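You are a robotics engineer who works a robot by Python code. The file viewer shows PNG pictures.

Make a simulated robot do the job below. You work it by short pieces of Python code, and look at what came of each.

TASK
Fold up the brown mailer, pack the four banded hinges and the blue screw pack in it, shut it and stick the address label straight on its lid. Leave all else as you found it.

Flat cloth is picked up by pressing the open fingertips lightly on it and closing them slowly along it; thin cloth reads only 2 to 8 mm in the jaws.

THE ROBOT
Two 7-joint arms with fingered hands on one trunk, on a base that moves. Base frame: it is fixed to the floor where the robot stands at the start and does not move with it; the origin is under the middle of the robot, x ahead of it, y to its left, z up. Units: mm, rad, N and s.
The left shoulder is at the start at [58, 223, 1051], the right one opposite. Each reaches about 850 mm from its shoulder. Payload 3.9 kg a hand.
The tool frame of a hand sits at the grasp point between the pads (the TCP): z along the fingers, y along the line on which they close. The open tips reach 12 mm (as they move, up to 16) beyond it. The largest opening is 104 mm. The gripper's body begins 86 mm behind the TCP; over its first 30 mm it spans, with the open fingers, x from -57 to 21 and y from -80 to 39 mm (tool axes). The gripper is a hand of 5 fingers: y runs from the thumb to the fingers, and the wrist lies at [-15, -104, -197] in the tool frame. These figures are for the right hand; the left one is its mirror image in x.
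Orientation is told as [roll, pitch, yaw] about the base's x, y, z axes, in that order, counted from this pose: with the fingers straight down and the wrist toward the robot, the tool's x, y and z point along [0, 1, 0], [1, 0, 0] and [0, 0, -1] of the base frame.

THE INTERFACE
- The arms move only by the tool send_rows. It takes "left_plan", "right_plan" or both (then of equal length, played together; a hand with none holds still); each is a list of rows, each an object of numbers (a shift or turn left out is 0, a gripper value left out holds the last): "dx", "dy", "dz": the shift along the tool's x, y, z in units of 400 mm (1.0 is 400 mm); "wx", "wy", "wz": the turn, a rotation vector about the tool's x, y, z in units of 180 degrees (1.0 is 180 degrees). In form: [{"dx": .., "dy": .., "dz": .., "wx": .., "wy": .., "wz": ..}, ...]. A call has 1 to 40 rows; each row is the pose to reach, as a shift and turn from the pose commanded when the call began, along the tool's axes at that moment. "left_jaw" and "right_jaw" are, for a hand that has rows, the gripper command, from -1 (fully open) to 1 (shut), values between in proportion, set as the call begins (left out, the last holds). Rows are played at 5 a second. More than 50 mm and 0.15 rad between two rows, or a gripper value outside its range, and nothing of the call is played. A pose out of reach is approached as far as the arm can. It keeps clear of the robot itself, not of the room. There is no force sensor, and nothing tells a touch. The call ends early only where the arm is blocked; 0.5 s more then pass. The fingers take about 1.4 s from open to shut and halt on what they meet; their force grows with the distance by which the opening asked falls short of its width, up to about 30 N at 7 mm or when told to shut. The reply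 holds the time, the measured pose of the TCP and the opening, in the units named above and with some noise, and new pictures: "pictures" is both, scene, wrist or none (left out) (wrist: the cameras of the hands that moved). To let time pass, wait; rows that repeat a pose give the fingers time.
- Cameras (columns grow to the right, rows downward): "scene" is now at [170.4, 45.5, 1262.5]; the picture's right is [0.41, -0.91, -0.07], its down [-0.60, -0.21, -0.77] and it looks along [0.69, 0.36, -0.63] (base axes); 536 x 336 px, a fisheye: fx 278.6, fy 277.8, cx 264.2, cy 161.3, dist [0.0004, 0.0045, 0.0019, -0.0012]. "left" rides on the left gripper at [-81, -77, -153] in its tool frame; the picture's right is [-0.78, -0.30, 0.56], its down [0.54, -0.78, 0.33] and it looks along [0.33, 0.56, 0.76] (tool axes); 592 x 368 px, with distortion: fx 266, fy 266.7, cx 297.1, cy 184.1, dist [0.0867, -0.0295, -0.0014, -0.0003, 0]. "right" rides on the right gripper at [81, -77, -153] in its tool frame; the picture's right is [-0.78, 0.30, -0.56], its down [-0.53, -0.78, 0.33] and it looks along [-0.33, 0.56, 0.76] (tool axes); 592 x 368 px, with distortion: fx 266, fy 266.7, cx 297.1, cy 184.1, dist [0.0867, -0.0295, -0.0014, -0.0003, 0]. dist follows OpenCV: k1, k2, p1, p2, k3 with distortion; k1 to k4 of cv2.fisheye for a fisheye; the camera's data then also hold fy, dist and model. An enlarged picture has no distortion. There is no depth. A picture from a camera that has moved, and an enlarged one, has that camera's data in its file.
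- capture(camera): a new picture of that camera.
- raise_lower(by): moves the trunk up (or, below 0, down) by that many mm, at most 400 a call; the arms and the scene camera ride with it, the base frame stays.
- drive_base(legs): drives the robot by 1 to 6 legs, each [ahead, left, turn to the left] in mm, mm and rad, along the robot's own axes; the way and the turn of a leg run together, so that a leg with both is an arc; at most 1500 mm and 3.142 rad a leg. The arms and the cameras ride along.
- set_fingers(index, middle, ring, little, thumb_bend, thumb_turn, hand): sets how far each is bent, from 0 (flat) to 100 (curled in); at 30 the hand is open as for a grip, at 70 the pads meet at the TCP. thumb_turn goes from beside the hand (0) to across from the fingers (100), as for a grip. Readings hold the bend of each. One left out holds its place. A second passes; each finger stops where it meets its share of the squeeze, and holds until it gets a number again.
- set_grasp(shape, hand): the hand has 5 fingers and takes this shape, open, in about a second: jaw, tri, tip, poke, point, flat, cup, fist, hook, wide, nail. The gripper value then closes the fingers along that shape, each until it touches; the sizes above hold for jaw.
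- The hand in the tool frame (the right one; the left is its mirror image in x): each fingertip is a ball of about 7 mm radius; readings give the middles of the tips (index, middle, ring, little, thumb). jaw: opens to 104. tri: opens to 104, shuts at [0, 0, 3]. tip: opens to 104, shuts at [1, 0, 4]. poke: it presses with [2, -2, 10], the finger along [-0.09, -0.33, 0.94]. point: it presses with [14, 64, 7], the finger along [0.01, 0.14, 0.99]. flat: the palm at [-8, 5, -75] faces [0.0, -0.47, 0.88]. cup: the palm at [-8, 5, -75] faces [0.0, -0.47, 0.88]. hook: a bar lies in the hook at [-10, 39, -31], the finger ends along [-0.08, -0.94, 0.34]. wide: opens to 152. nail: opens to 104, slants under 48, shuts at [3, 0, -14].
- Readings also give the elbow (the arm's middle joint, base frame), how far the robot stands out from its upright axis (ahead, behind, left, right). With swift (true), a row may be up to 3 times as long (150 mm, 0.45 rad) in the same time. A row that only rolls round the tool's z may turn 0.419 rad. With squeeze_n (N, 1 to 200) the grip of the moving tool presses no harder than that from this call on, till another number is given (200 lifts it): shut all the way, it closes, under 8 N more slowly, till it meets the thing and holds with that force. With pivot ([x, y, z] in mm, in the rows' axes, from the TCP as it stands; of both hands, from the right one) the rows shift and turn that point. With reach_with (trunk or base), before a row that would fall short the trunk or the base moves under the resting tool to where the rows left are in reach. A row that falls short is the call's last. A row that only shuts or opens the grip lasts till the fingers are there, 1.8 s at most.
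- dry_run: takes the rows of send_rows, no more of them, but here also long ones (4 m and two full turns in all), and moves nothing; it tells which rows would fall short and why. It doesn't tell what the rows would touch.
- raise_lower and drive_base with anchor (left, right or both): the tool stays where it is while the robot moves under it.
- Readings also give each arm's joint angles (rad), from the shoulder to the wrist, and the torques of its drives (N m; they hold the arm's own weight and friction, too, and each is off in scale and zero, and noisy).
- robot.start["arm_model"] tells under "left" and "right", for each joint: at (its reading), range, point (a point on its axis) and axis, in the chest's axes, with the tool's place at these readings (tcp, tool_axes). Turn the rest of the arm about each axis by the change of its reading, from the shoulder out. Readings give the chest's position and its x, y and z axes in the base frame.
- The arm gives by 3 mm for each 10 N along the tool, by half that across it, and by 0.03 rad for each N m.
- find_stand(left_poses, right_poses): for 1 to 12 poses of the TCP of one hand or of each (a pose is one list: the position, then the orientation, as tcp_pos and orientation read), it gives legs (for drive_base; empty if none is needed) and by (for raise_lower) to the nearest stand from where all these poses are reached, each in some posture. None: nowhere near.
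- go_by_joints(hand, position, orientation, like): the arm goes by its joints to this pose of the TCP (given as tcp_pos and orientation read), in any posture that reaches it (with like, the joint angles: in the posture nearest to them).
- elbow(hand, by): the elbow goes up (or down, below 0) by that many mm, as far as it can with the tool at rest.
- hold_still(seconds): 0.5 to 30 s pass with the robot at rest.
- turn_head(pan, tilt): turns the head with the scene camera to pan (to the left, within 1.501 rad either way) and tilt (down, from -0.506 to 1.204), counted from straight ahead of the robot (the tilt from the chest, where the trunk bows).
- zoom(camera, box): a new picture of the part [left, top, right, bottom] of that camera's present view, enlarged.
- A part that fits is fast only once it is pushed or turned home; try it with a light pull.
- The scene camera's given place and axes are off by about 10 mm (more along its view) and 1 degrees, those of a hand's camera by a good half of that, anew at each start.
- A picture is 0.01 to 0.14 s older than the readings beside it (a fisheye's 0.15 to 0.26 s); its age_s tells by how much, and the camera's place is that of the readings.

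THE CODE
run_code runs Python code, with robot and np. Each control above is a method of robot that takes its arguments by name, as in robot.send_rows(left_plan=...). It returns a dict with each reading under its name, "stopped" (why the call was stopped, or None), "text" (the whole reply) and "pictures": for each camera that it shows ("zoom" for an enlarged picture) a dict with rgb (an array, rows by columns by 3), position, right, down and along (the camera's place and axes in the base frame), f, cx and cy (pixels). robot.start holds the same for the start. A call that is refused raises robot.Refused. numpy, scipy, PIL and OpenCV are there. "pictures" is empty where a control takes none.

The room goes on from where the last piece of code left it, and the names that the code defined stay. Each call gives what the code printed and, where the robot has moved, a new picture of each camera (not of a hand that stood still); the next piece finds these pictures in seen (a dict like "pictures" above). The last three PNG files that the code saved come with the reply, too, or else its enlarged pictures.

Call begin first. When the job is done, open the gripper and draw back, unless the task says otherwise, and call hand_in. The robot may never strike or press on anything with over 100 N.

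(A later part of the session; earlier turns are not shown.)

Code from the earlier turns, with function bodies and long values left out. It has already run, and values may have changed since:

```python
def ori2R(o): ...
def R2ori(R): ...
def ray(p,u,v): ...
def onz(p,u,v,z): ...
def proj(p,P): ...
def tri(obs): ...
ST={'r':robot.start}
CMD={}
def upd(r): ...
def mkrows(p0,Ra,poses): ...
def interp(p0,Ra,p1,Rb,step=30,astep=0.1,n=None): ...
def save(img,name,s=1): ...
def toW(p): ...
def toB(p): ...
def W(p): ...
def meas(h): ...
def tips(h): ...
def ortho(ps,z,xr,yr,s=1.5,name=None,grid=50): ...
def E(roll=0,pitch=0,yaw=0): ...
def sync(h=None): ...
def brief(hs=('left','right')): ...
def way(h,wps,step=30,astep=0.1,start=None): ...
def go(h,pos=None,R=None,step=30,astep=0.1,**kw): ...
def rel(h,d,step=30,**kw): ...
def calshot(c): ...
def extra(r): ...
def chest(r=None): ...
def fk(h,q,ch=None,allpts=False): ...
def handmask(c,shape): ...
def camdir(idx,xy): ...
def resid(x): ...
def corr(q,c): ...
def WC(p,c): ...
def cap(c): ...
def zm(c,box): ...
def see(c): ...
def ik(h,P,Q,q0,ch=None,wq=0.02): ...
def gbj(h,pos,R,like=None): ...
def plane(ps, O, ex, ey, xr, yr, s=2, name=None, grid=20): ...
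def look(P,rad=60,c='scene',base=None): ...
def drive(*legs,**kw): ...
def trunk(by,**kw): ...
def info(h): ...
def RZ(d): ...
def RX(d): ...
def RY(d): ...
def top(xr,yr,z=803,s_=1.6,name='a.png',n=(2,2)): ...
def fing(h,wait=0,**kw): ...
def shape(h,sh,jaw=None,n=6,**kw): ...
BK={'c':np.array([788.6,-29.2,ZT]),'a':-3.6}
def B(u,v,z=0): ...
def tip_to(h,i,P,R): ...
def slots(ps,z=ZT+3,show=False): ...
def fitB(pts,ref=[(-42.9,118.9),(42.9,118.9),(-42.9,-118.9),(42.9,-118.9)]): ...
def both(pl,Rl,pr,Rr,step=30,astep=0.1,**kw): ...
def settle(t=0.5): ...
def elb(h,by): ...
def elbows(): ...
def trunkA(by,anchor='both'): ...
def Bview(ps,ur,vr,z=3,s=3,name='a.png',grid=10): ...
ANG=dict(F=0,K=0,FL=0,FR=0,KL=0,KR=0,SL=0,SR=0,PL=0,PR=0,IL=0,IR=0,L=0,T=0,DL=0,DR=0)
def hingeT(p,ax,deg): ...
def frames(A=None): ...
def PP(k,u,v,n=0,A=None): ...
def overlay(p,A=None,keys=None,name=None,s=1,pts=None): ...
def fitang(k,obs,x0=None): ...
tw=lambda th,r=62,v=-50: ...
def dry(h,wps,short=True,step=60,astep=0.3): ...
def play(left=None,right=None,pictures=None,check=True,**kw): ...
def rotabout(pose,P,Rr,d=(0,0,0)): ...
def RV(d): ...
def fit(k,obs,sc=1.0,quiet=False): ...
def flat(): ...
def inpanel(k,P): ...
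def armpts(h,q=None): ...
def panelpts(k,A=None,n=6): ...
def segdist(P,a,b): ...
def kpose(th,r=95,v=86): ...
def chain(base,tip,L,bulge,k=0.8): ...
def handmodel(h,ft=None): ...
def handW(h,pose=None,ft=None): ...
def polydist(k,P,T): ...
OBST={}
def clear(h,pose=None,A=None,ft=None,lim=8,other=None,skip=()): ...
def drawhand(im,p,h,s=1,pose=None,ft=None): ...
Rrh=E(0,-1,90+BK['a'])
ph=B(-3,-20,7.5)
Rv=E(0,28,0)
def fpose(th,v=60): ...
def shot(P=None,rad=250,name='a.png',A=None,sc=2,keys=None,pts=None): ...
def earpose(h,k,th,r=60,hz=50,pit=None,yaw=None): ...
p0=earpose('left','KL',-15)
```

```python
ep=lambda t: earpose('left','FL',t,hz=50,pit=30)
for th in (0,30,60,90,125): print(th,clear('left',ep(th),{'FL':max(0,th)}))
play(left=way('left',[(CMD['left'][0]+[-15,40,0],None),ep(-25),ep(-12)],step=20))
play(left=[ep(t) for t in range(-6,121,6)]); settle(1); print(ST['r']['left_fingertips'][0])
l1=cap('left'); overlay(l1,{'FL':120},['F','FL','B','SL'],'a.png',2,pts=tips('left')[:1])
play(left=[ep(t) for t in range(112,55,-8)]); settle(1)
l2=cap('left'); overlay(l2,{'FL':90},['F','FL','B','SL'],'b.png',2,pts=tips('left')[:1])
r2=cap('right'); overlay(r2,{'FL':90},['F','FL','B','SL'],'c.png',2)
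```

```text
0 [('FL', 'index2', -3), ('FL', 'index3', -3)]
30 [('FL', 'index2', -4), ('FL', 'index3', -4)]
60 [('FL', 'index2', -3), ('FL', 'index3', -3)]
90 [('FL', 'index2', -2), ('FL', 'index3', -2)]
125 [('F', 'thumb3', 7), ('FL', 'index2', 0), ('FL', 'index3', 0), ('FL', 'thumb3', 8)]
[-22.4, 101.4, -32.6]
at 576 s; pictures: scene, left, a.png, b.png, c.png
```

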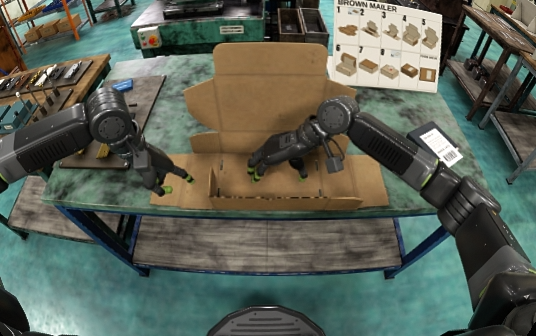

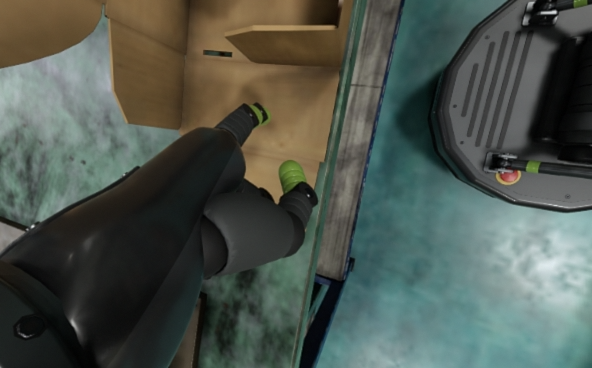

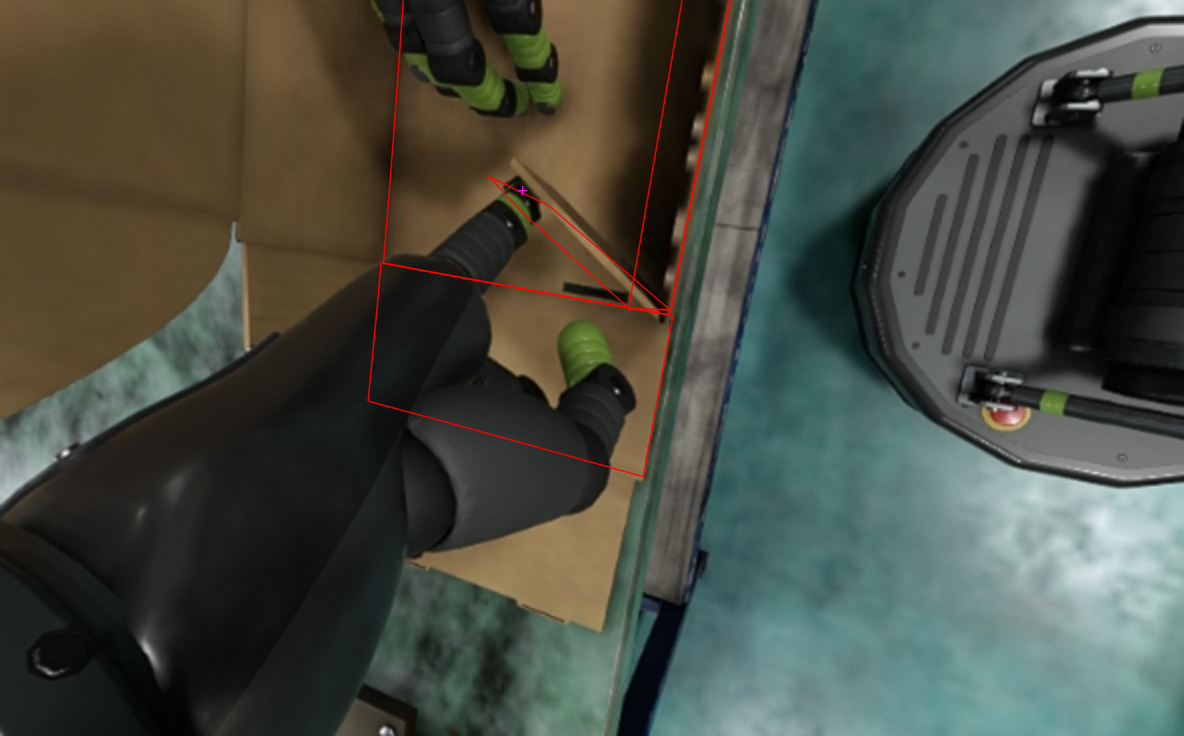

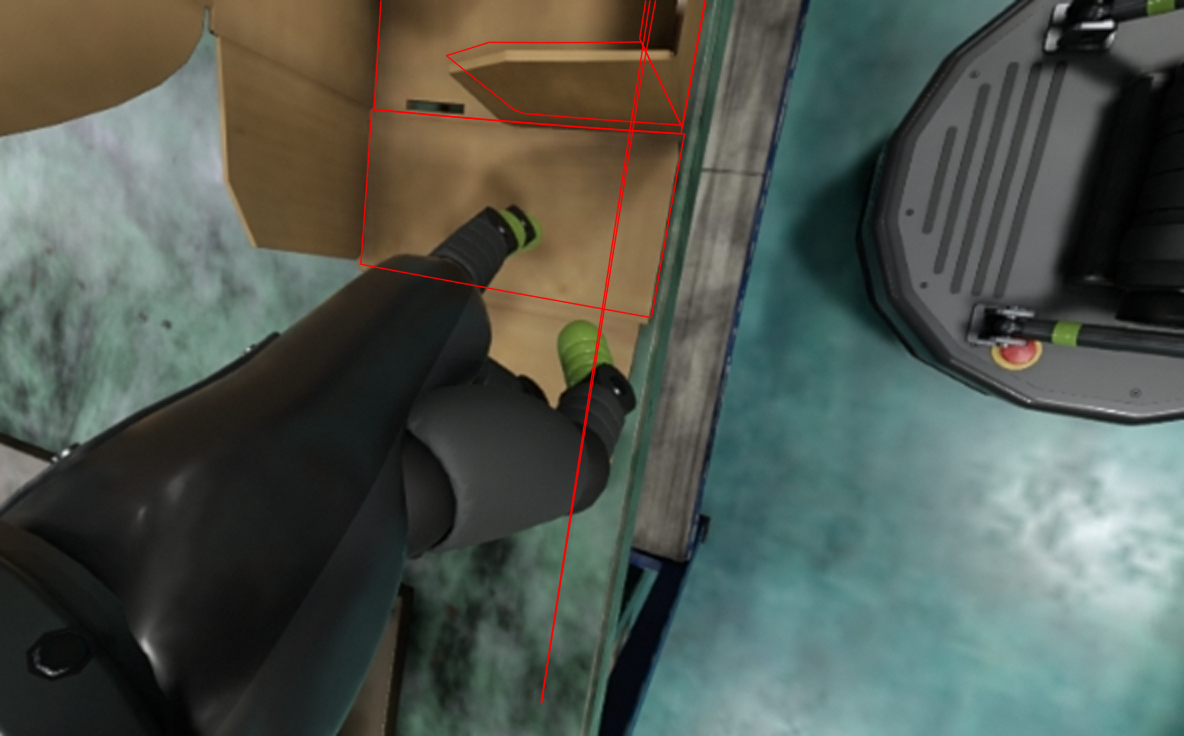

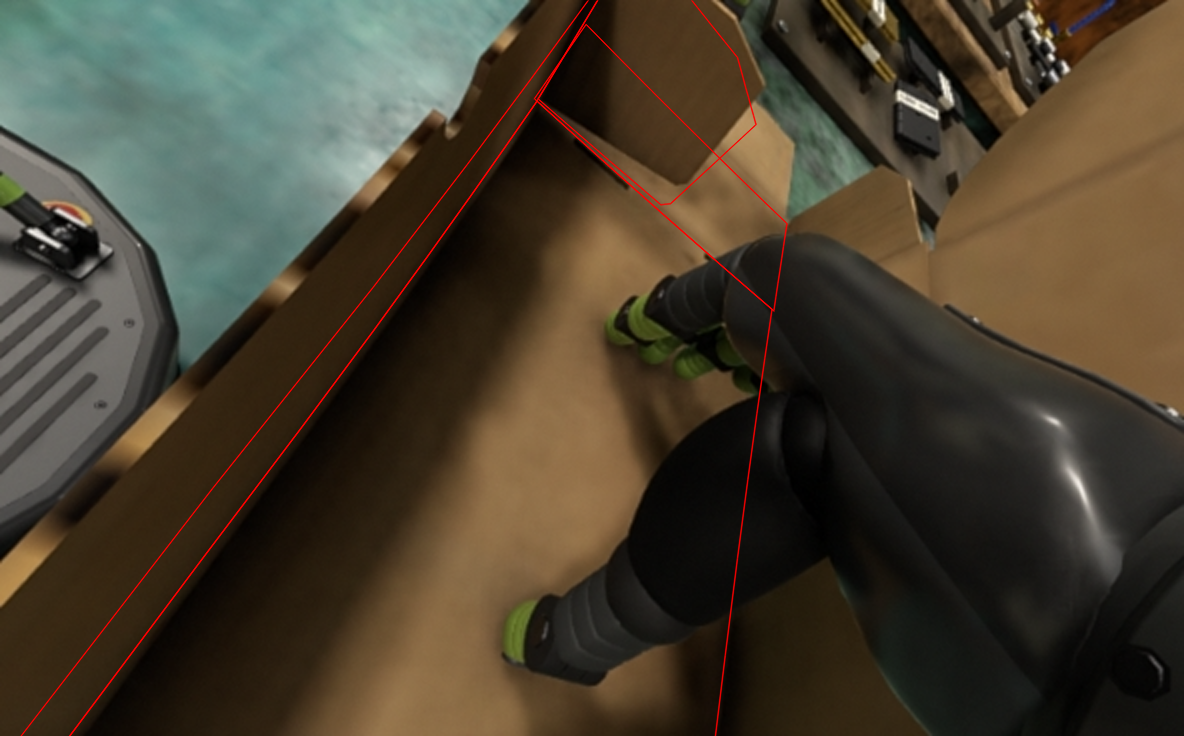

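```python
l2['sc']=2; r2['sc']=2; l1['sc']=2; ANG['FL']=125
fit(['F','FL'],[(l1,512,159,'FL',-141,199),(l1,662,318,'FL',-157,123)])
fit(['F','FL'],[(l2,449,72,'FL',-141,199),(l2,505,56,'FL',-153,175),(l2,674,56,'FL',-157,123),(r2,764,85,'FL',-141,199),(r2,686,183,'FL',-88,199),(r2,441,112,'F',-159,-11)])
```

```text
{'F': 79.8, 'FL': 124.7} res [-0.5 -0.4  0.6 -2.2]
{'F': 81.6, 'FL': 83.9} res [ 0.3 -0.4 -0.7 -0.8 -1.9 -6.4 -1.3 -0.9 -1.3 -2.  -1.7  1.2]
at 576 s; pictures: none, as the robot has not moved
```

```python
ANG['F']=82; ANG['FL']=84
ep=lambda t: earpose('left','FL',t,hz=46,pit=30)
play(left=[ep(t) for t in range(62,129,6)]); settle(1.5); print(ST['r']['left_fingertips'][0])
l1=cap('left'); overlay(l1,{'FL':130},['F','FL','B','SL'],'a.png',2,pts=tips('left')[:1])
play(left=[ep(t) for t in range(120,60,-8)]); rel('left',[0,10,40]); settle(1)
l2=look(B(-40,122,40),80,'left'); l2['sc']=1.5; overlay(l2,{'FL':90},['F','FL','B','SL'],'b.png',1.5)
z=shot(B(-40,122,40),90,'c.png',{'FL':90},1.5,['F','FL','B','SL'])
```

```text
[-10.9, 94.6, -23.3]
at 591 s; pictures: scene, left, a.png, b.png, c.png
```

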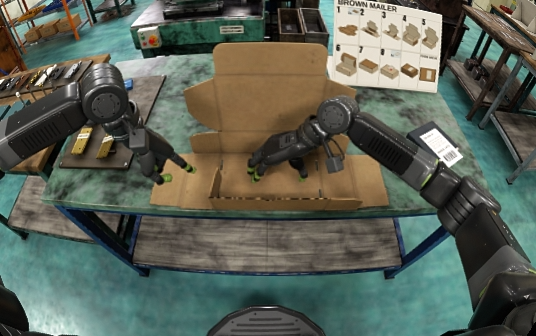

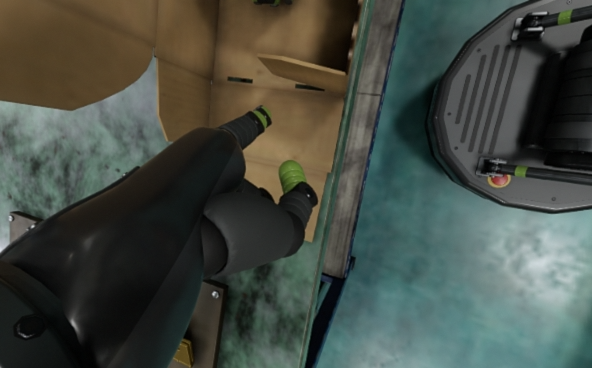

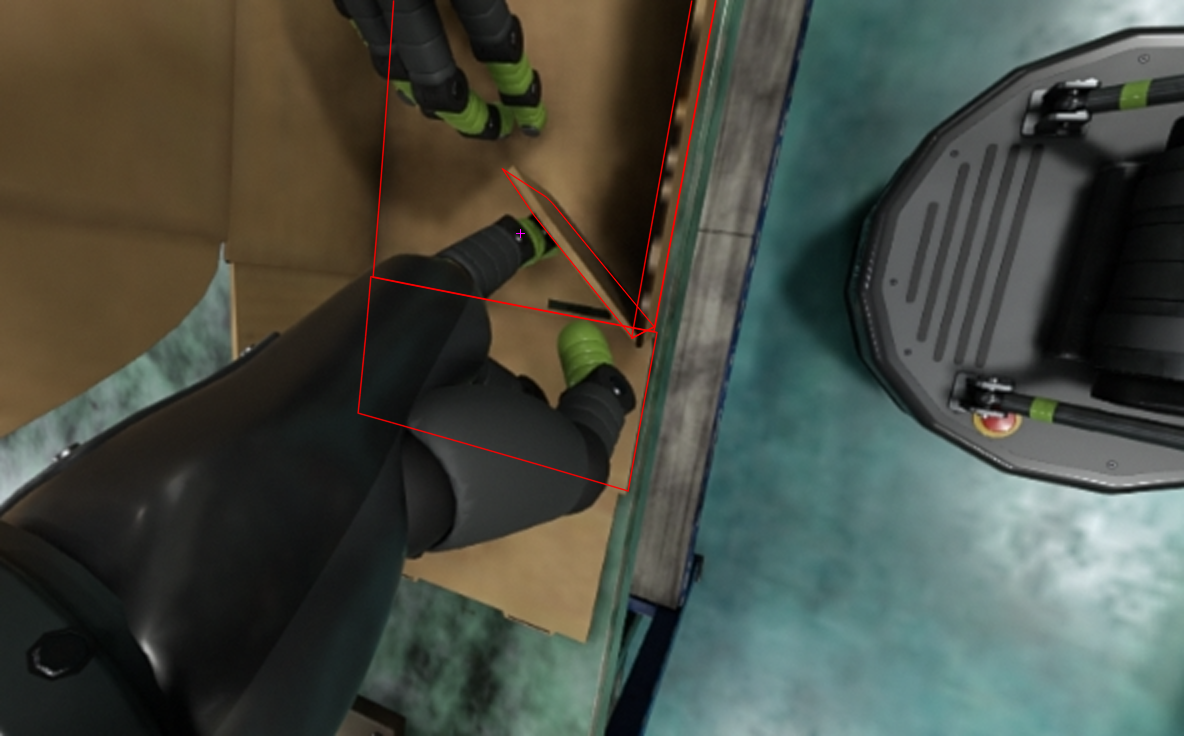

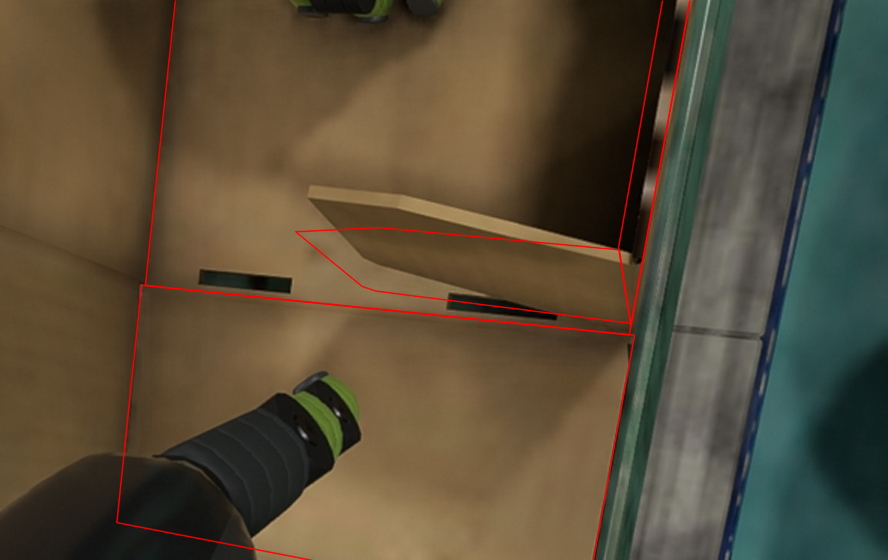

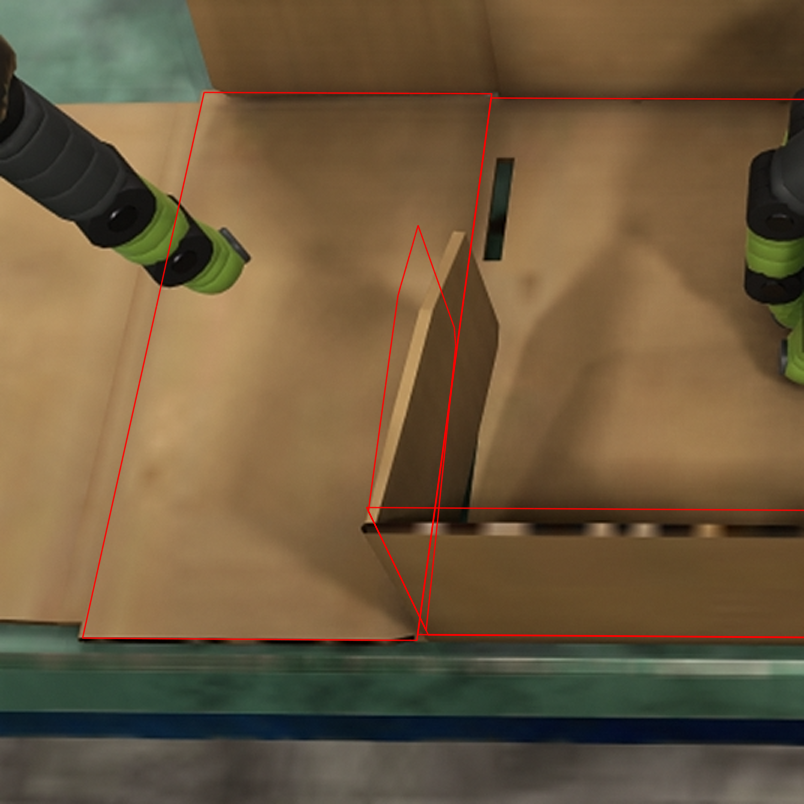

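```python
ANG['F']=78; ANG['FL']=100
def kear(h,k,th,pit=5,y0=-85):
    return earpose(h,k,th,pit=pit,hz=48,yaw=np.interp(th,[0,30,124],[y0,y0+3,-50]))
for pit,y0 in [(5,-85),(0,-80),(-10,-80),(12,-85)]:
    p0=kear('left','KL',-8,pit,y0); wps=[(p0[0]+[-110,45,20],p0[1]),(p0[0]+[0,40,0],p0[1]),p0]+[kear('left','KL',t,pit,y0) for t in (0,40,80,125)]
    print(pit,y0,dry('left',wps,step=30))
    print([clear('left',w,lim=4) for w in way('left',wps[:3],30)],[clear('left',kear('left','KL',t,pit,y0),{'KL':t},lim=4) for t in (0,30,60,90,125)])
```

```text
5 -85 [20] every row is in reach
[[], [], [], [], [], [], [], [], [], [], [], [], [], [], []] [[('KL', 'index2', -1), ('KL', 'index3', -1)], [('KL', 'index2', 1), ('KL', 'index3', 0)], [('KL', 'index2', 3), ('KL', 'index3', 0)], [('KL', 'index2', 4), ('KL', 'index3', 0)], [('KL', 'index3', 0)]]
0 -80 [18] every row is in reach
[[], [], [], [], [], [], [], [], [], [], [], [], [], []] [[('KL', 'index2', -1), ('KL', 'index3', -1)], [('KL', 'index2', 1), ('KL', 'index3', 0)], [('KL', 'index2', 3), ('KL', 'index3', 0)], [('KL', 'index3', 0)], [('KL', 'index3', 0)]]
-10 -80 [18] every row is in reach
[[], [], [], [], [], [], [], [], [], [], [], [], [], [], [], []] [[('KL', 'index2', -2), ('KL', 'index3', -2)], [('KL', 'index2', 2), ('KL', 'index3', 0)], [('KL', 'index3', 0)], [('KL', 'index3', 0)], [('KL', 'index3', 0)]]
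12 -85 [20] every row is in reach
[[], [], [], [], [], [], [], [], [], [], [], [], [], []] [[('KL', 'index2', -1), ('KL', 'index3', -1)], [('KL', 'index2', 0), ('KL', 'index3', 0)], [('KL', 'index2', 1), ('KL', 'index3', 0)], [('KL', 'index2', 2), ('KL', 'index3', 0)], [('KL', 'index2', 2), ('KL', 'index3', 0)]]
at 595 s; pictures: scene
```

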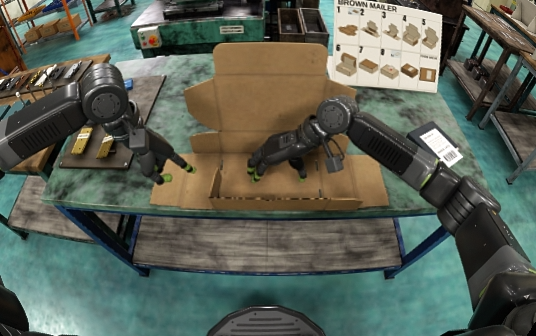

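```python
kp=lambda t: kear('left','KL',t,5,-85)
p0=kp(-8); play(left=way('left',[(p0[0]+[-110,45,20],p0[1]),(p0[0]+[0,40,0],p0[1]),p0],step=18)); elbows()
play(left=[kp(t) for t in range(-2,126,6)]); settle(1.5); print(ST['r']['left_fingertips'][0])
l1=cap('left'); overlay(l1,{'KL':124},['K','KL','B','SL'],'a.png',2,pts=tips('left')[:1])
play(left=[kp(t) for t in range(116,60,-8)]); rel('left',[-10,20,30]); settle(1)
l2=look(B(20,122,40),110,'left'); l2['sc']=1.5; overlay(l2,{'KL':90},['F','FL','K','KL','B','SL'],'b.png',1.5)
z=shot(B(0,122,40),110,'c.png',{'KL':90},1.5,['F','FL','K','KL','B','SL'])
```

```text
elbows [ 309.  387. 1090.] [ 284. -370.  991.]
[-14.5, 98.8, -28.5]
at 617 s; pictures: scene, left, a.png, b.png, c.png
```

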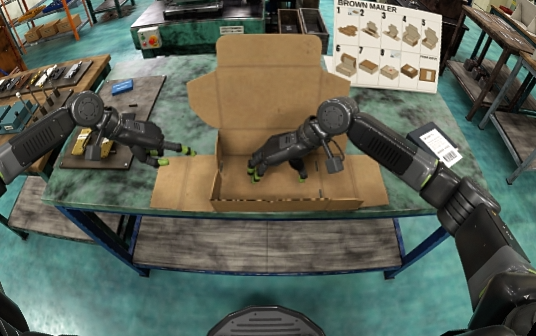

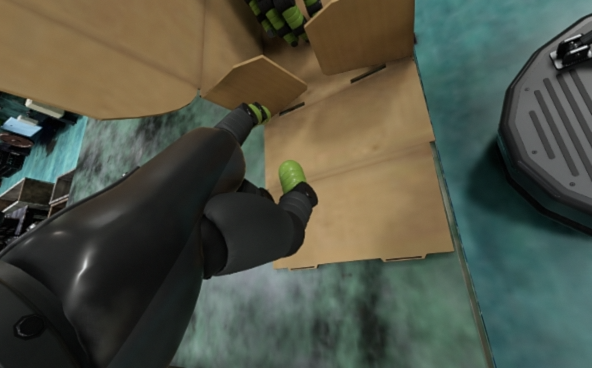

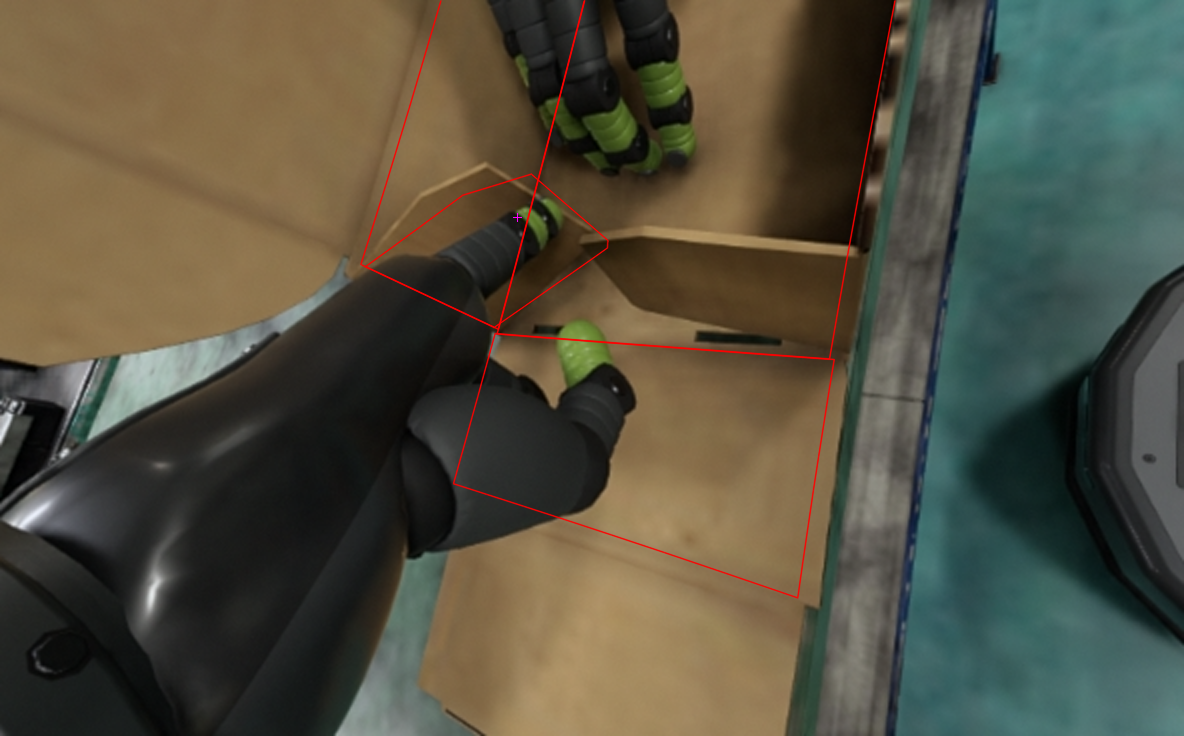

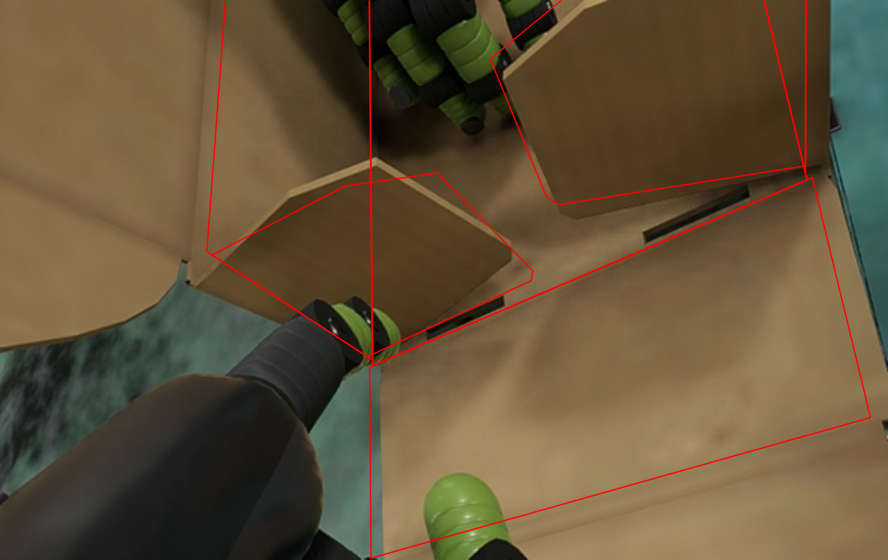

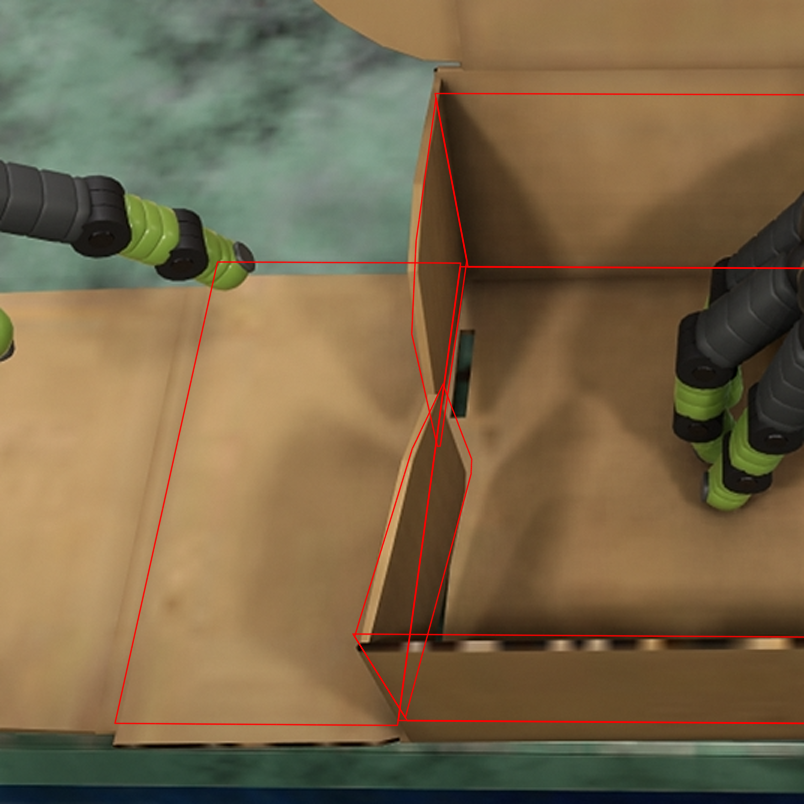

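```python
play(left=way('left',[CMD['left'][0]+[-30,30,60],([440,300,980],E(0,0,-80))]))
play(right=way('right',[CMD['right'][0]+[0,0,30],CMD['right'][0]+[-15,0,130],([420,-270,980],E(0,10,60))],step=20))
shape('left','jaw',-1,n=3); shape('right','point',n=2); fing('right',0.8,index=0)
ANG.update(K=77,KL=89,F=78)
z=shot(B(0,0,60),290,'a.png',sc=2)
```

```text
left jaw [30.0, 30.0, 30.0, 31.0, 33.0, 97.0] [[-5.6, 58.9, 3.5], [10.6, 59.3, 3.3], [27.6, 60.4, 1.1], [42.8, 56.5, -19.5], [-0.4, -58.9, 1.9]] 104.3
right point [29.0, 100.0, 100.0, 100.0, 99.0, 87.0] [[13.4, 59.0, 2.7], [-9.0, -6.7, -57.1], [-25.1, -10.6, -63.4], [-37.0, -9.6, -66.0], [16.8, 30.6, -28.2]] 0.0
right [9.0, 100.0, 100.0, 100.0, 99.0, 87.0] [[10.4, 85.0, -13.1], [-9.0, -6.7, -57.1], [-25.1, -10.6, -63.4], [-37.0, -9.6, -66.0], [16.8, 30.6, -28.2]]
at 635 s; pictures: scene, right, left, a.png
```

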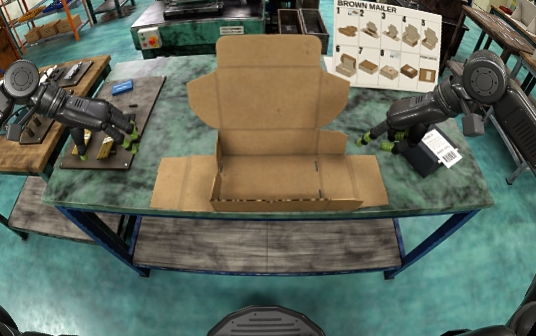

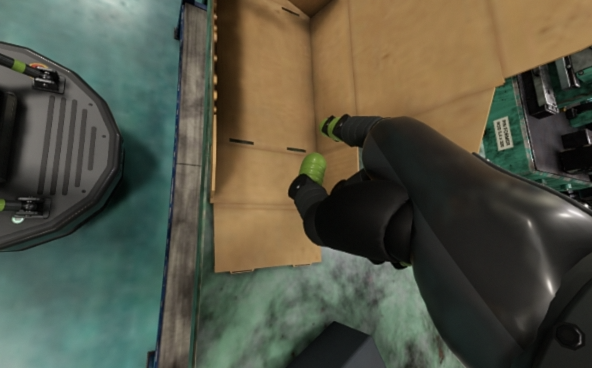

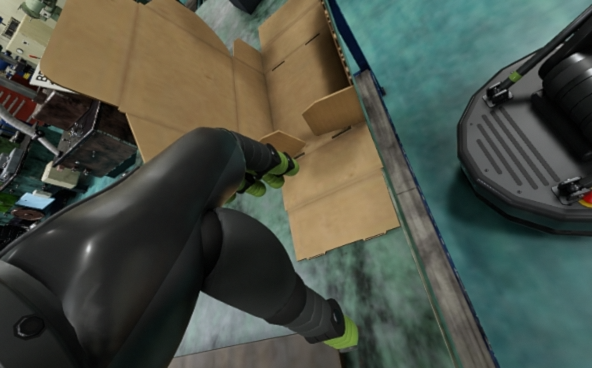

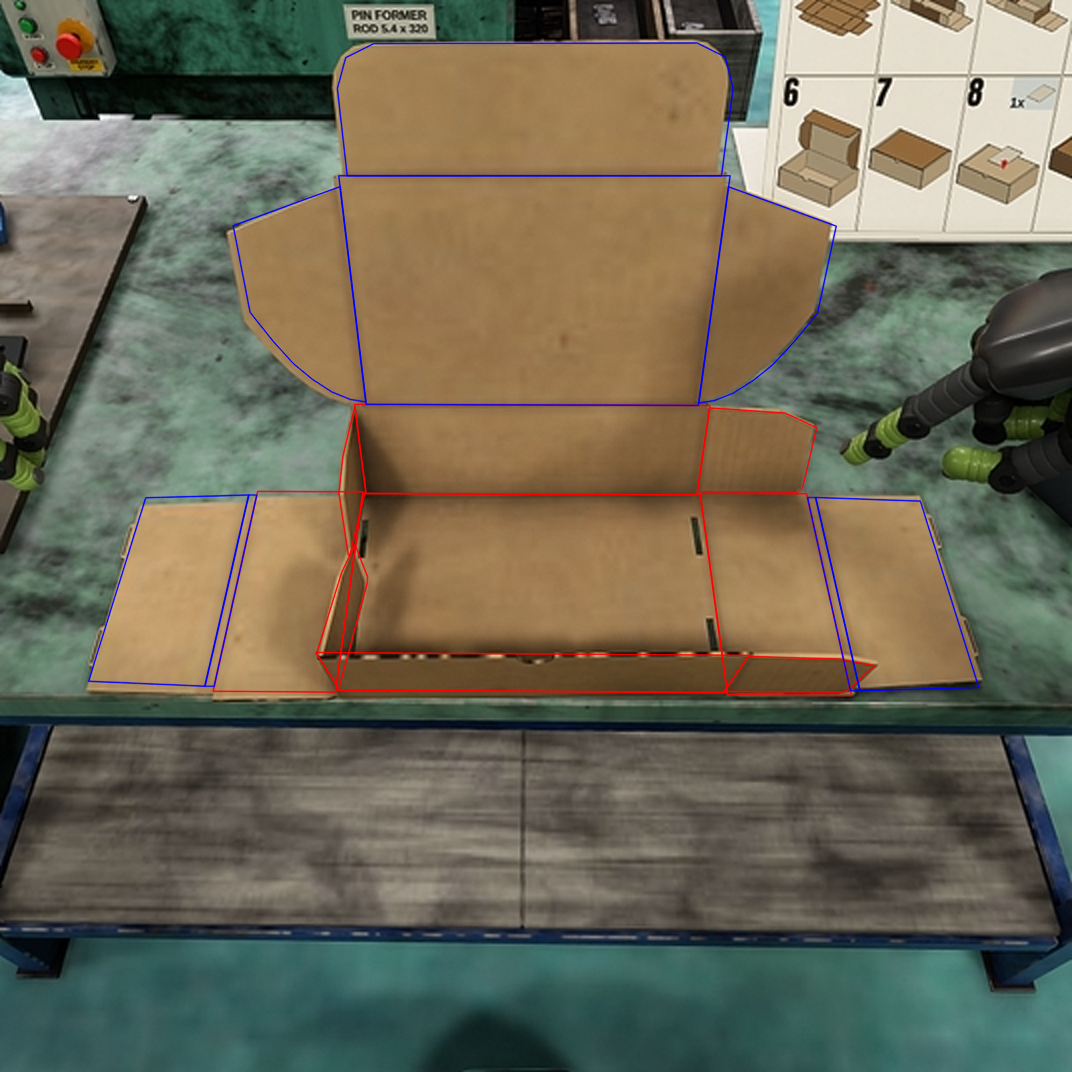

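```python
fit(['x','y','a','F','K','L'],[(z,364,538,'B',43,119,1.5),(z,697,536,'B',43,-119,1.5),(z,144,501,'IL',76,285.5,1.5),(z,920,496,'IR',76,-285.5,1.5),(z,87,689,'IL',-76,285.5,1.5),(z,982,680,'IR',-76,-285.5,1.5),(z,318,657,'F',-159,122.5),(z,878,662,'FR',-141,-199),(z,815,425,'KR',141,-199),(z,227,230,'DL',287,182.5),(z,833,224,'DR',287,-182.5)])
fing('right',1,index=0)
Rlh=E(0,-1,-90+BK['a']); pl=B(-6,15,7)
print(clear('left',(pl,Rlh)))
play(left=way('left',[(pl+[-20,80,140],Rlh),pl+[0,0,140],pl+[0,0,12]])); go('left',pl,step=4); settle(); info('left')
ep=lambda t: earpose('right','FR',t,hz=46,pit=30)
for th in (0,60,125): print(th,clear('right',ep(th),{'FR':max(0,th)}))
p0=ep(-30); play(right=way('right',[(p0[0]+[-10,-30,110],p0[1]),p0,ep(-12)],step=20))
play(right=[ep(t) for t in list(range(-6,121,6))+[124]]); settle(1.5); print(ST['r']['right_fingertips'][0])
l1=cap('right'); overlay(l1,{'FR':124},['F','FR','B','SR'],'a.png',2,pts=tips('right')[:1])
play(right=[ep(t) for t in range(116,60,-8)]); rel('right',[0,-10,40]); settle(1)
z=shot(B(-20,-122,40),100,'c.png',{'FR':90},1.5,['F','FR','B','SR'])
```

```text
{'x': 484.5, 'y': -27.7, 'a': -0.4, 'F': 78.3, 'K': 76.8, 'L': 0.6} res [ 0.1 -0.5  0.2 -1.  -1.   0.9 -0.6  0.1  0.4 -0.2 -0.5  0.7  0.5  0.  -0.1  0.  -0.3  0.1  0.9  0.1  0.1  0.3]
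right [0.0, 100.0, 100.0, 100.0, 99.0, 87.0] [[11.3, 96.3, -23.4], [-9.0, -6.7, -57.1], [-25.1, -10.6, -63.4], [-37.0, -9.6, -66.0], [16.8, 30.6, -28.2]]
[('B', 'index3', -6), ('B', 'middle3', -6), ('B', 'ring3', -3), ('B', 'thumb3', -7), ('table', 'thumb3', -4)]
left cmd [478.6 -12.6 806.5] err [ 0.5 -1.5  6.2] tipz [11.3 11.2 13.9 34.5 10.2] tq [9.05, -1.17, 5.06, 0.34, -0.42, 0.29, -0.05]
0 [('FR', 'index2', -7), ('FR', 'index3', -7)]
60 [('FR', 'index2', -6), ('FR', 'index3', -6)]
125 [('FR', 'index2', 1), ('FR', 'index3', 0)]
[12.3, 101.2, -30.8]
at 661 s; pictures: scene, right, left, a.png, c.png
```

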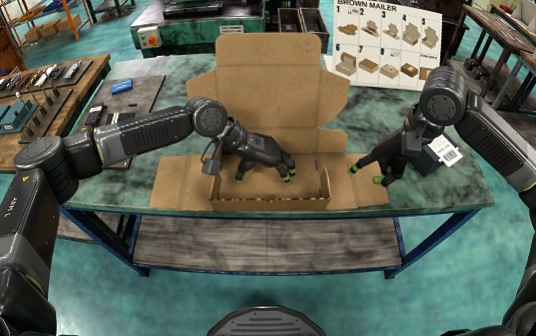

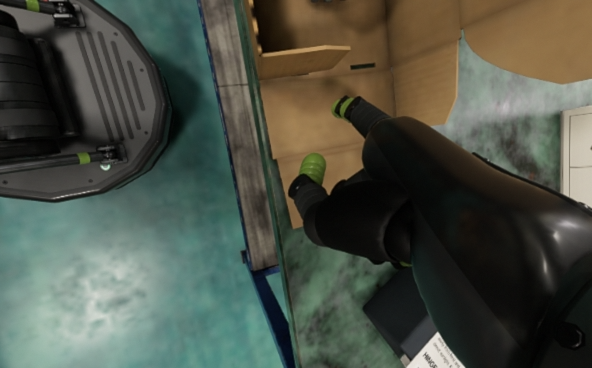

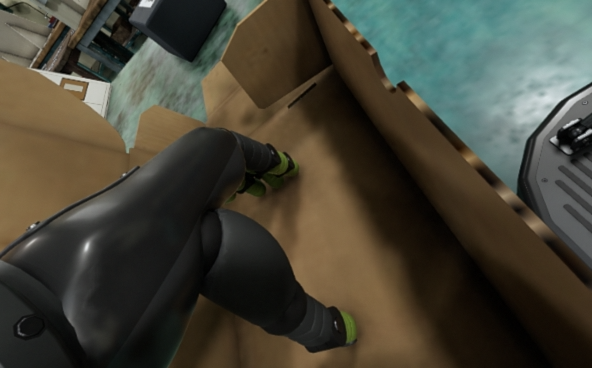

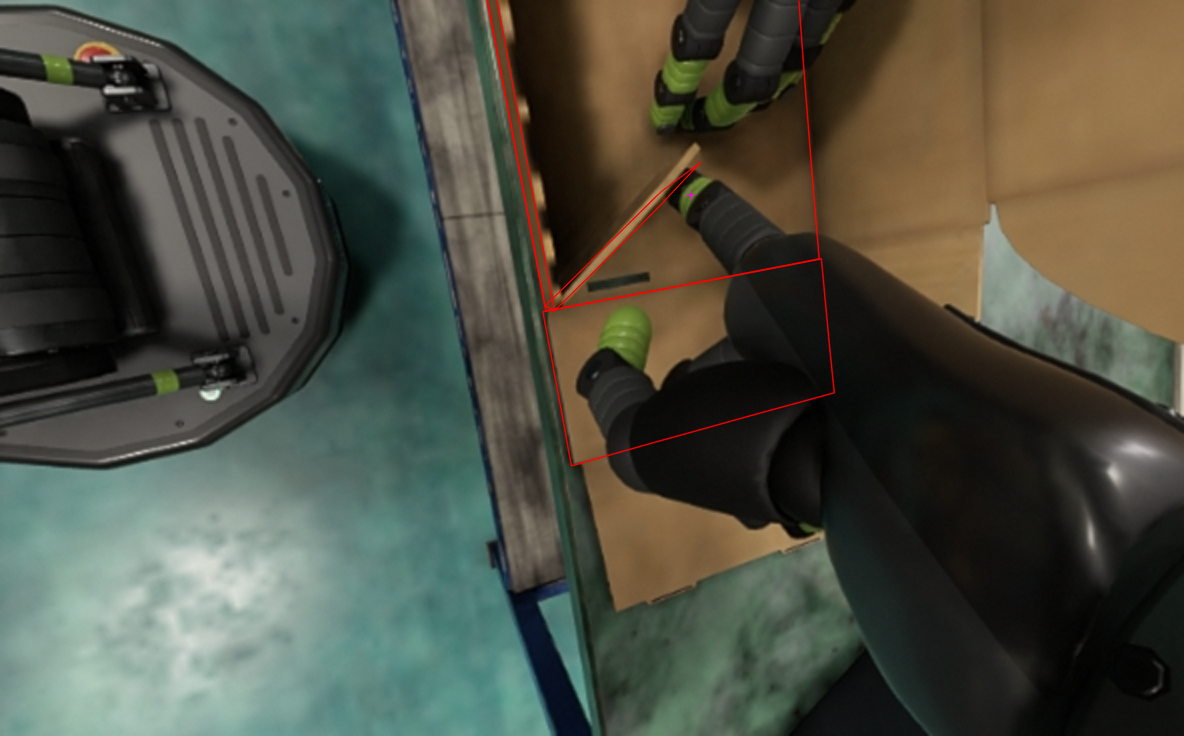

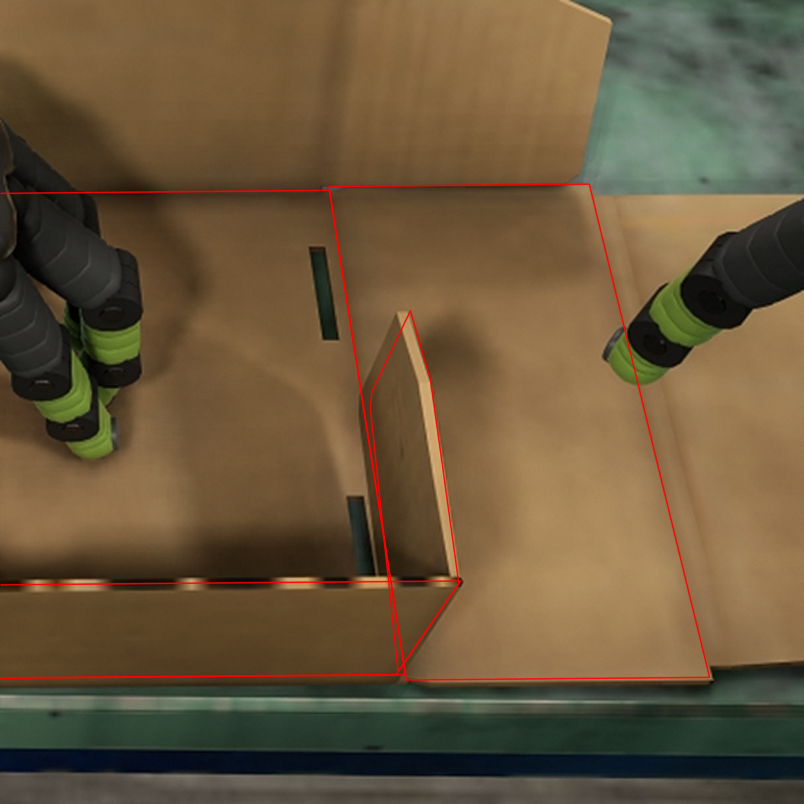

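```python
ANG['FR']=91.5
kp=lambda t: kear('right','KR',t,5,-85)
p0=kp(-8); wps=[(p0[0]+[-110,-45,30],p0[1]),(p0[0]+[0,-40,5],p0[1]),p0]
print([clear('right',w,lim=4) for w in way('right',wps,30)],[clear('right',kp(t),{'KR':t},lim=4) for t in (0,30,60,90,125)])
play(right=way('right',wps,step=18)); elbows()
play(right=[kp(t) for t in range(-2,126,6)]); settle(1.5); print(ST['r']['right_fingertips'][0])
l1=cap('right'); overlay(l1,{'KR':124},['K','KR','B','SR'],'a.png',1.5,pts=tips('right')[:1])
play(right=[kp(t) for t in range(116,60,-8)]); rel('right',[-10,-20,30]); settle(1)
z=shot(B(0,-122,40),110,'c.png',{'KR':90},1.5,['F','FR','K','KR','B','SR'])
```

```text
[[], [], [], [], [], [], [], [], [], [], [], [], [], [], [('KR', 'index2', 4), ('KR', 'index3', 4)]] [[('KR', 'index2', -5), ('KR', 'index3', -5)], [('KR', 'index2', -2), ('KR', 'index3', -2)], [('KR', 'index2', 0), ('KR', 'index3', 0)], [('KR', 'index2', 3), ('KR', 'index3', 0)], [('KR', 'index3', 0)]]
elbows [ 331.  344. 1064.] [ 302. -406. 1052.]
[17.5, 88.4, -15.3]
at 681 s; pictures: scene, right, a.png, c.png
```

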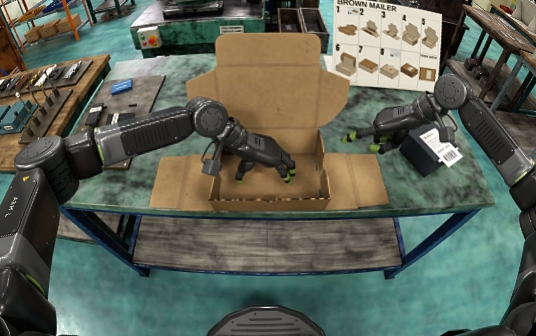

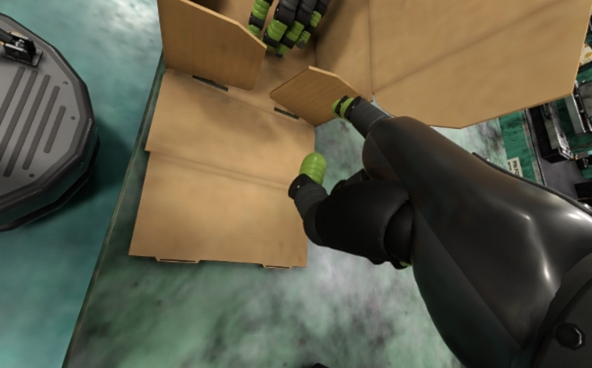

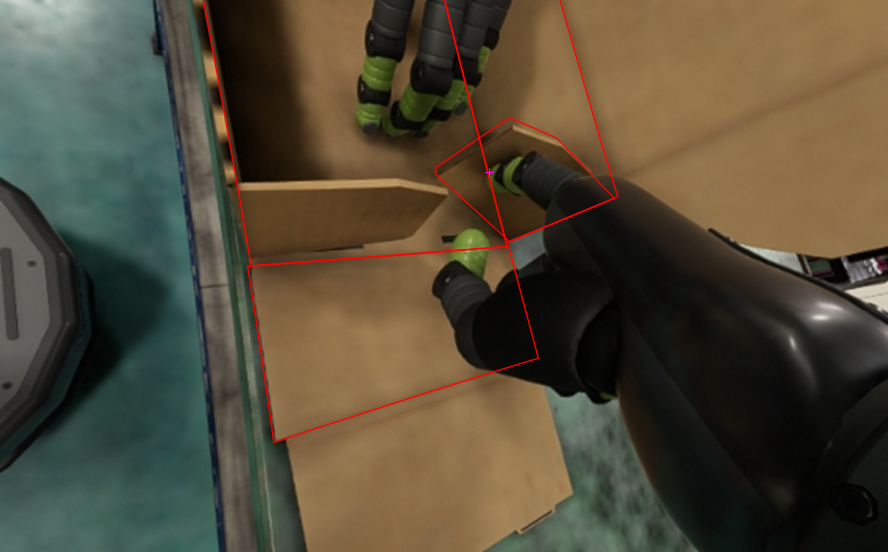

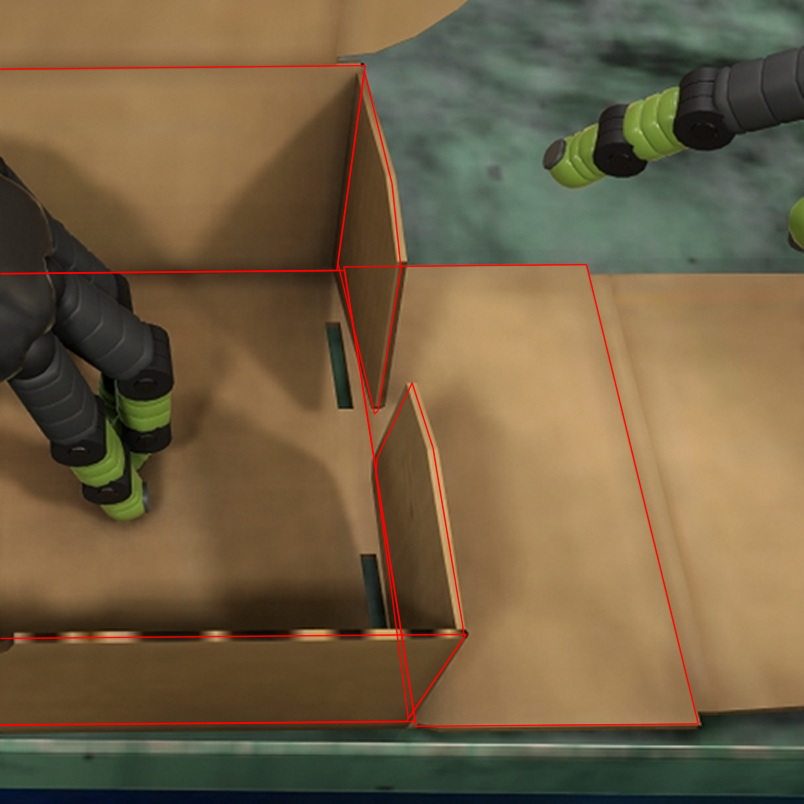

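```python
ANG['KR']=89.5; ANG['FR']=90.5
Rk=E(0,-10,97)
def kposeR(th,r=62,v=-95): return (tip_to('right',0,PP('K',81+r,v,-9,{'K':th}),Rk),Rk)
p0=kposeR(68); wps=[(CMD['right'][0]+[0,-50,0],None),(p0[0]+[0,-130,5],Rk),p0]
print([clear('right',w,lim=4) for w in way('right',wps,30)],[clear('right',kposeR(t),{'K':t},lim=4) for t in (78,86,94)],clear('left',None,{'K':94}))
print(dry('right',wps+[kposeR(94)],step=25))
for yaw in (80,88):
    Rk=E(0,-10,yaw); p0=kposeR(68); wps=[(CMD['right'][0]+[0,-50,0],None),(p0[0]+[0,-70,5],Rk),p0]
    print(yaw,[clear('right',w,lim=4) for w in way('right',wps,30)],[clear('right',kposeR(t),{'K':t},lim=4) for t in (78,86,94)]); print(dry('right',wps+[kposeR(94)],step=25))
```

```text
[[], [], [], [], [], [('disp', 'thumb1', 13)], [('disp', 'thumb1', 6)], [('disp', 'thumb1', -1)], [], [], [], [], []] [[('K', 'index2', -2), ('K', 'index3', -2), ('L', 'index1', 2), ('L', 'index2', -2), ('L', 'index3', -2), ('DR', 'index1', -2), ('DR', 'index2', -2), ('DR', 'index3', 4)], [('K', 'index2', 0), ('K', 'index3', 0), ('L', 'index2', 0), ('L', 'index3', 0), ('DR', 'index1', 2), ('DR', 'index2', 2)], [('K', 'index2', 3), ('K', 'index3', 0), ('L', 'index2', 2), ('L', 'index3', 2)]] [('B', 'index3', -6), ('B', 'middle3', -5), ('B', 'ring3', -3), ('B', 'thumb3', -6), ('L', 'wrist', -2), ('T', 'wrist', 6), ('DL', 'wrist', -3), ('table', 'index3', -3)]
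[16] right hand would fall short: row 7, 8, 9, 10, 11, 12, 13, 14 (row 7: the arm is stretched; short by 9.0 mm and 0.035 rad; another posture of the arm reaches the last pose; with reach_with the robot looks for a place from which the rows are in reach)
80 [[], [], [], [], [], [], [], [], [('DR', 'index1', -2), ('DR', 'index2', -2)], [('K', 'index2', 3), ('L', 'index1', 2), ('L', 'index2', 0), ('DR', 'index1', -6), ('DR', 'index2', -2)]] [[('K', 'index2', -5), ('K', 'index3', -5), ('L', 'index1', -1), ('L', 'index2', -7), ('L', 'index3', -5), ('DR', 'index1', -9), ('DR', 'index2', -9), ('DR', 'index3', 3), ('DR', 'middle1', 3)], [('K', 'index2', -2), ('K', 'index3', -2), ('L', 'index1', 0), ('L', 'index2', -4), ('L', 'index3', -2), ('DR', 'index1', -10), ('DR', 'index2', -6), ('DR', 'index3', 4), ('DR', 'palm', 3)], [('K', 'index2', 0), ('K', 'index3', 0), ('L', 'index1', 2), ('L', 'index2', -1), ('L', 'index3', 0), ('DR', 'index1', -5), ('DR', 'index2', -1), ('DR', 'palm', 3)]]
[13] every row is in reach
88 [[], [], [], [], [], [], [], [], [('DR', 'index1', 2), ('DR', 'index2', 2)], [('L', 'index2', 3), ('DR', 'index1', 1), ('DR', 'index2', 2)]] [[('K', 'index2', -4), ('K', 'index3', -4), ('L', 'index1', 0), ('L', 'index2', -5), ('L', 'index3', -4), ('DR', 'index1', -8), ('DR', 'index2', -7), ('DR', 'index3', 3), ('DR', 'palm', 3)], [('K', 'index2', -1), ('K', 'index3', -1), ('L', 'index1', 2), ('L', 'index2', -1), ('L', 'index3', -1), ('DR', 'index1', -3), ('DR', 'index2', -2)], [('K', 'index2', 1), ('K', 'index3', 0), ('L', 'index2', 1), ('L', 'index3', 1), ('DR', 'index1', 2), ('DR', 'index2', 2)]]
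[13] every row is in reach
at 684 s; pictures: scene
```

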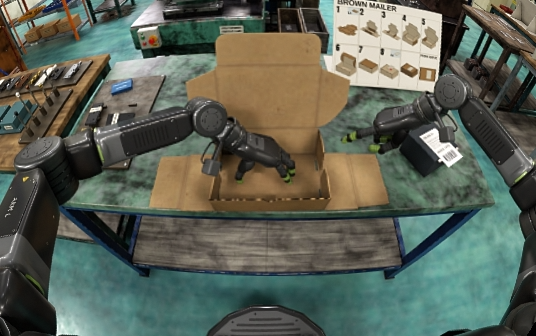

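```python
Rk=E(0,-17,89); kq=lambda t: kposeR(t,58,-106)
p0=kq(66); wps=[(CMD['right'][0]+[0,-25,0],None),(p0[0]+[0,-45,5],Rk),p0]
print([clear('right',w,lim=3) for w in way('right',wps,30)],[clear('right',kq(t),{'K':t},lim=3) for t in (78,86,92)])
play(right=way('right',wps,step=15))
play(right=[kq(t) for t in range(70,95,3)]); settle(2); print(ST['r']['right_fingertips'][0])
z1=shot(B(30,-40,100),230,'a.png',{'K':92},1.5)
play(right=[kq(t) for t in range(90,69,-5)]+way('right',[kq(70)[0]+[0,-55,10]],start=kq(70),step=15)); settle(1)
z=shot(B(30,-40,100),230,'b.png',{'K':88},1.5)
```

```text
[[], [], [], [], [], [], [('disp', 'flange', 7)], [], []] [[('K', 'index2', -4), ('K', 'index3', -3), ('L', 'index2', -2), ('L', 'index3', -2), ('KR', 'index2', -3), ('KR', 'index3', -1), ('DR', 'index1', -5), ('DR', 'index2', -5), ('DR', 'index3', 0)], [('K', 'index2', -1), ('K', 'index3', -1), ('L', 'index2', 0), ('L', 'index3', 0), ('KR', 'index2', -1), ('KR', 'index3', 1), ('DR', 'index1', -1), ('DR', 'index2', -1), ('DR', 'index3', 1)], [('K', 'index2', 1), ('K', 'index3', 0), ('L', 'index2', 2), ('L', 'index3', 2), ('KR', 'index2', 1), ('KR', 'index3', 2), ('DR', 'index1', 2), ('DR', 'index2', 1), ('DR', 'index3', 3)]]
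Traceback (most recent call last):
  File "code88", line 5, in <module>
    play(right=way('right',wps,step=15))
    ~~~~^^^^^^^^^^^^^^^^^^^^^^^^^^^^^^^^
  File "code53", line 9, in play
    if 'fall short' in t: raise RuntimeError('DRY: '+' | '.join(l[:400] for l in t.split('\n') if 'short' in l))
                          ^^^^^^^^^^^^^^^^^^^^^^^^^^^^^^^^^^^^^^^^^^^^^^^^^^^^^^^^^^^^^^^^^^^^^^^^^^^^^^^^^^^^^^
RuntimeError: DRY: right hand would fall short: row 12, 13 (row 12: joint 4 at its end (1 is at the shoulder); short by 6.0 mm and 0.017 rad; another posture of the arm reaches the last pose; with reach_with the robot looks for a place from which the rows are in reach)
at 686 s; pictures: scene
```

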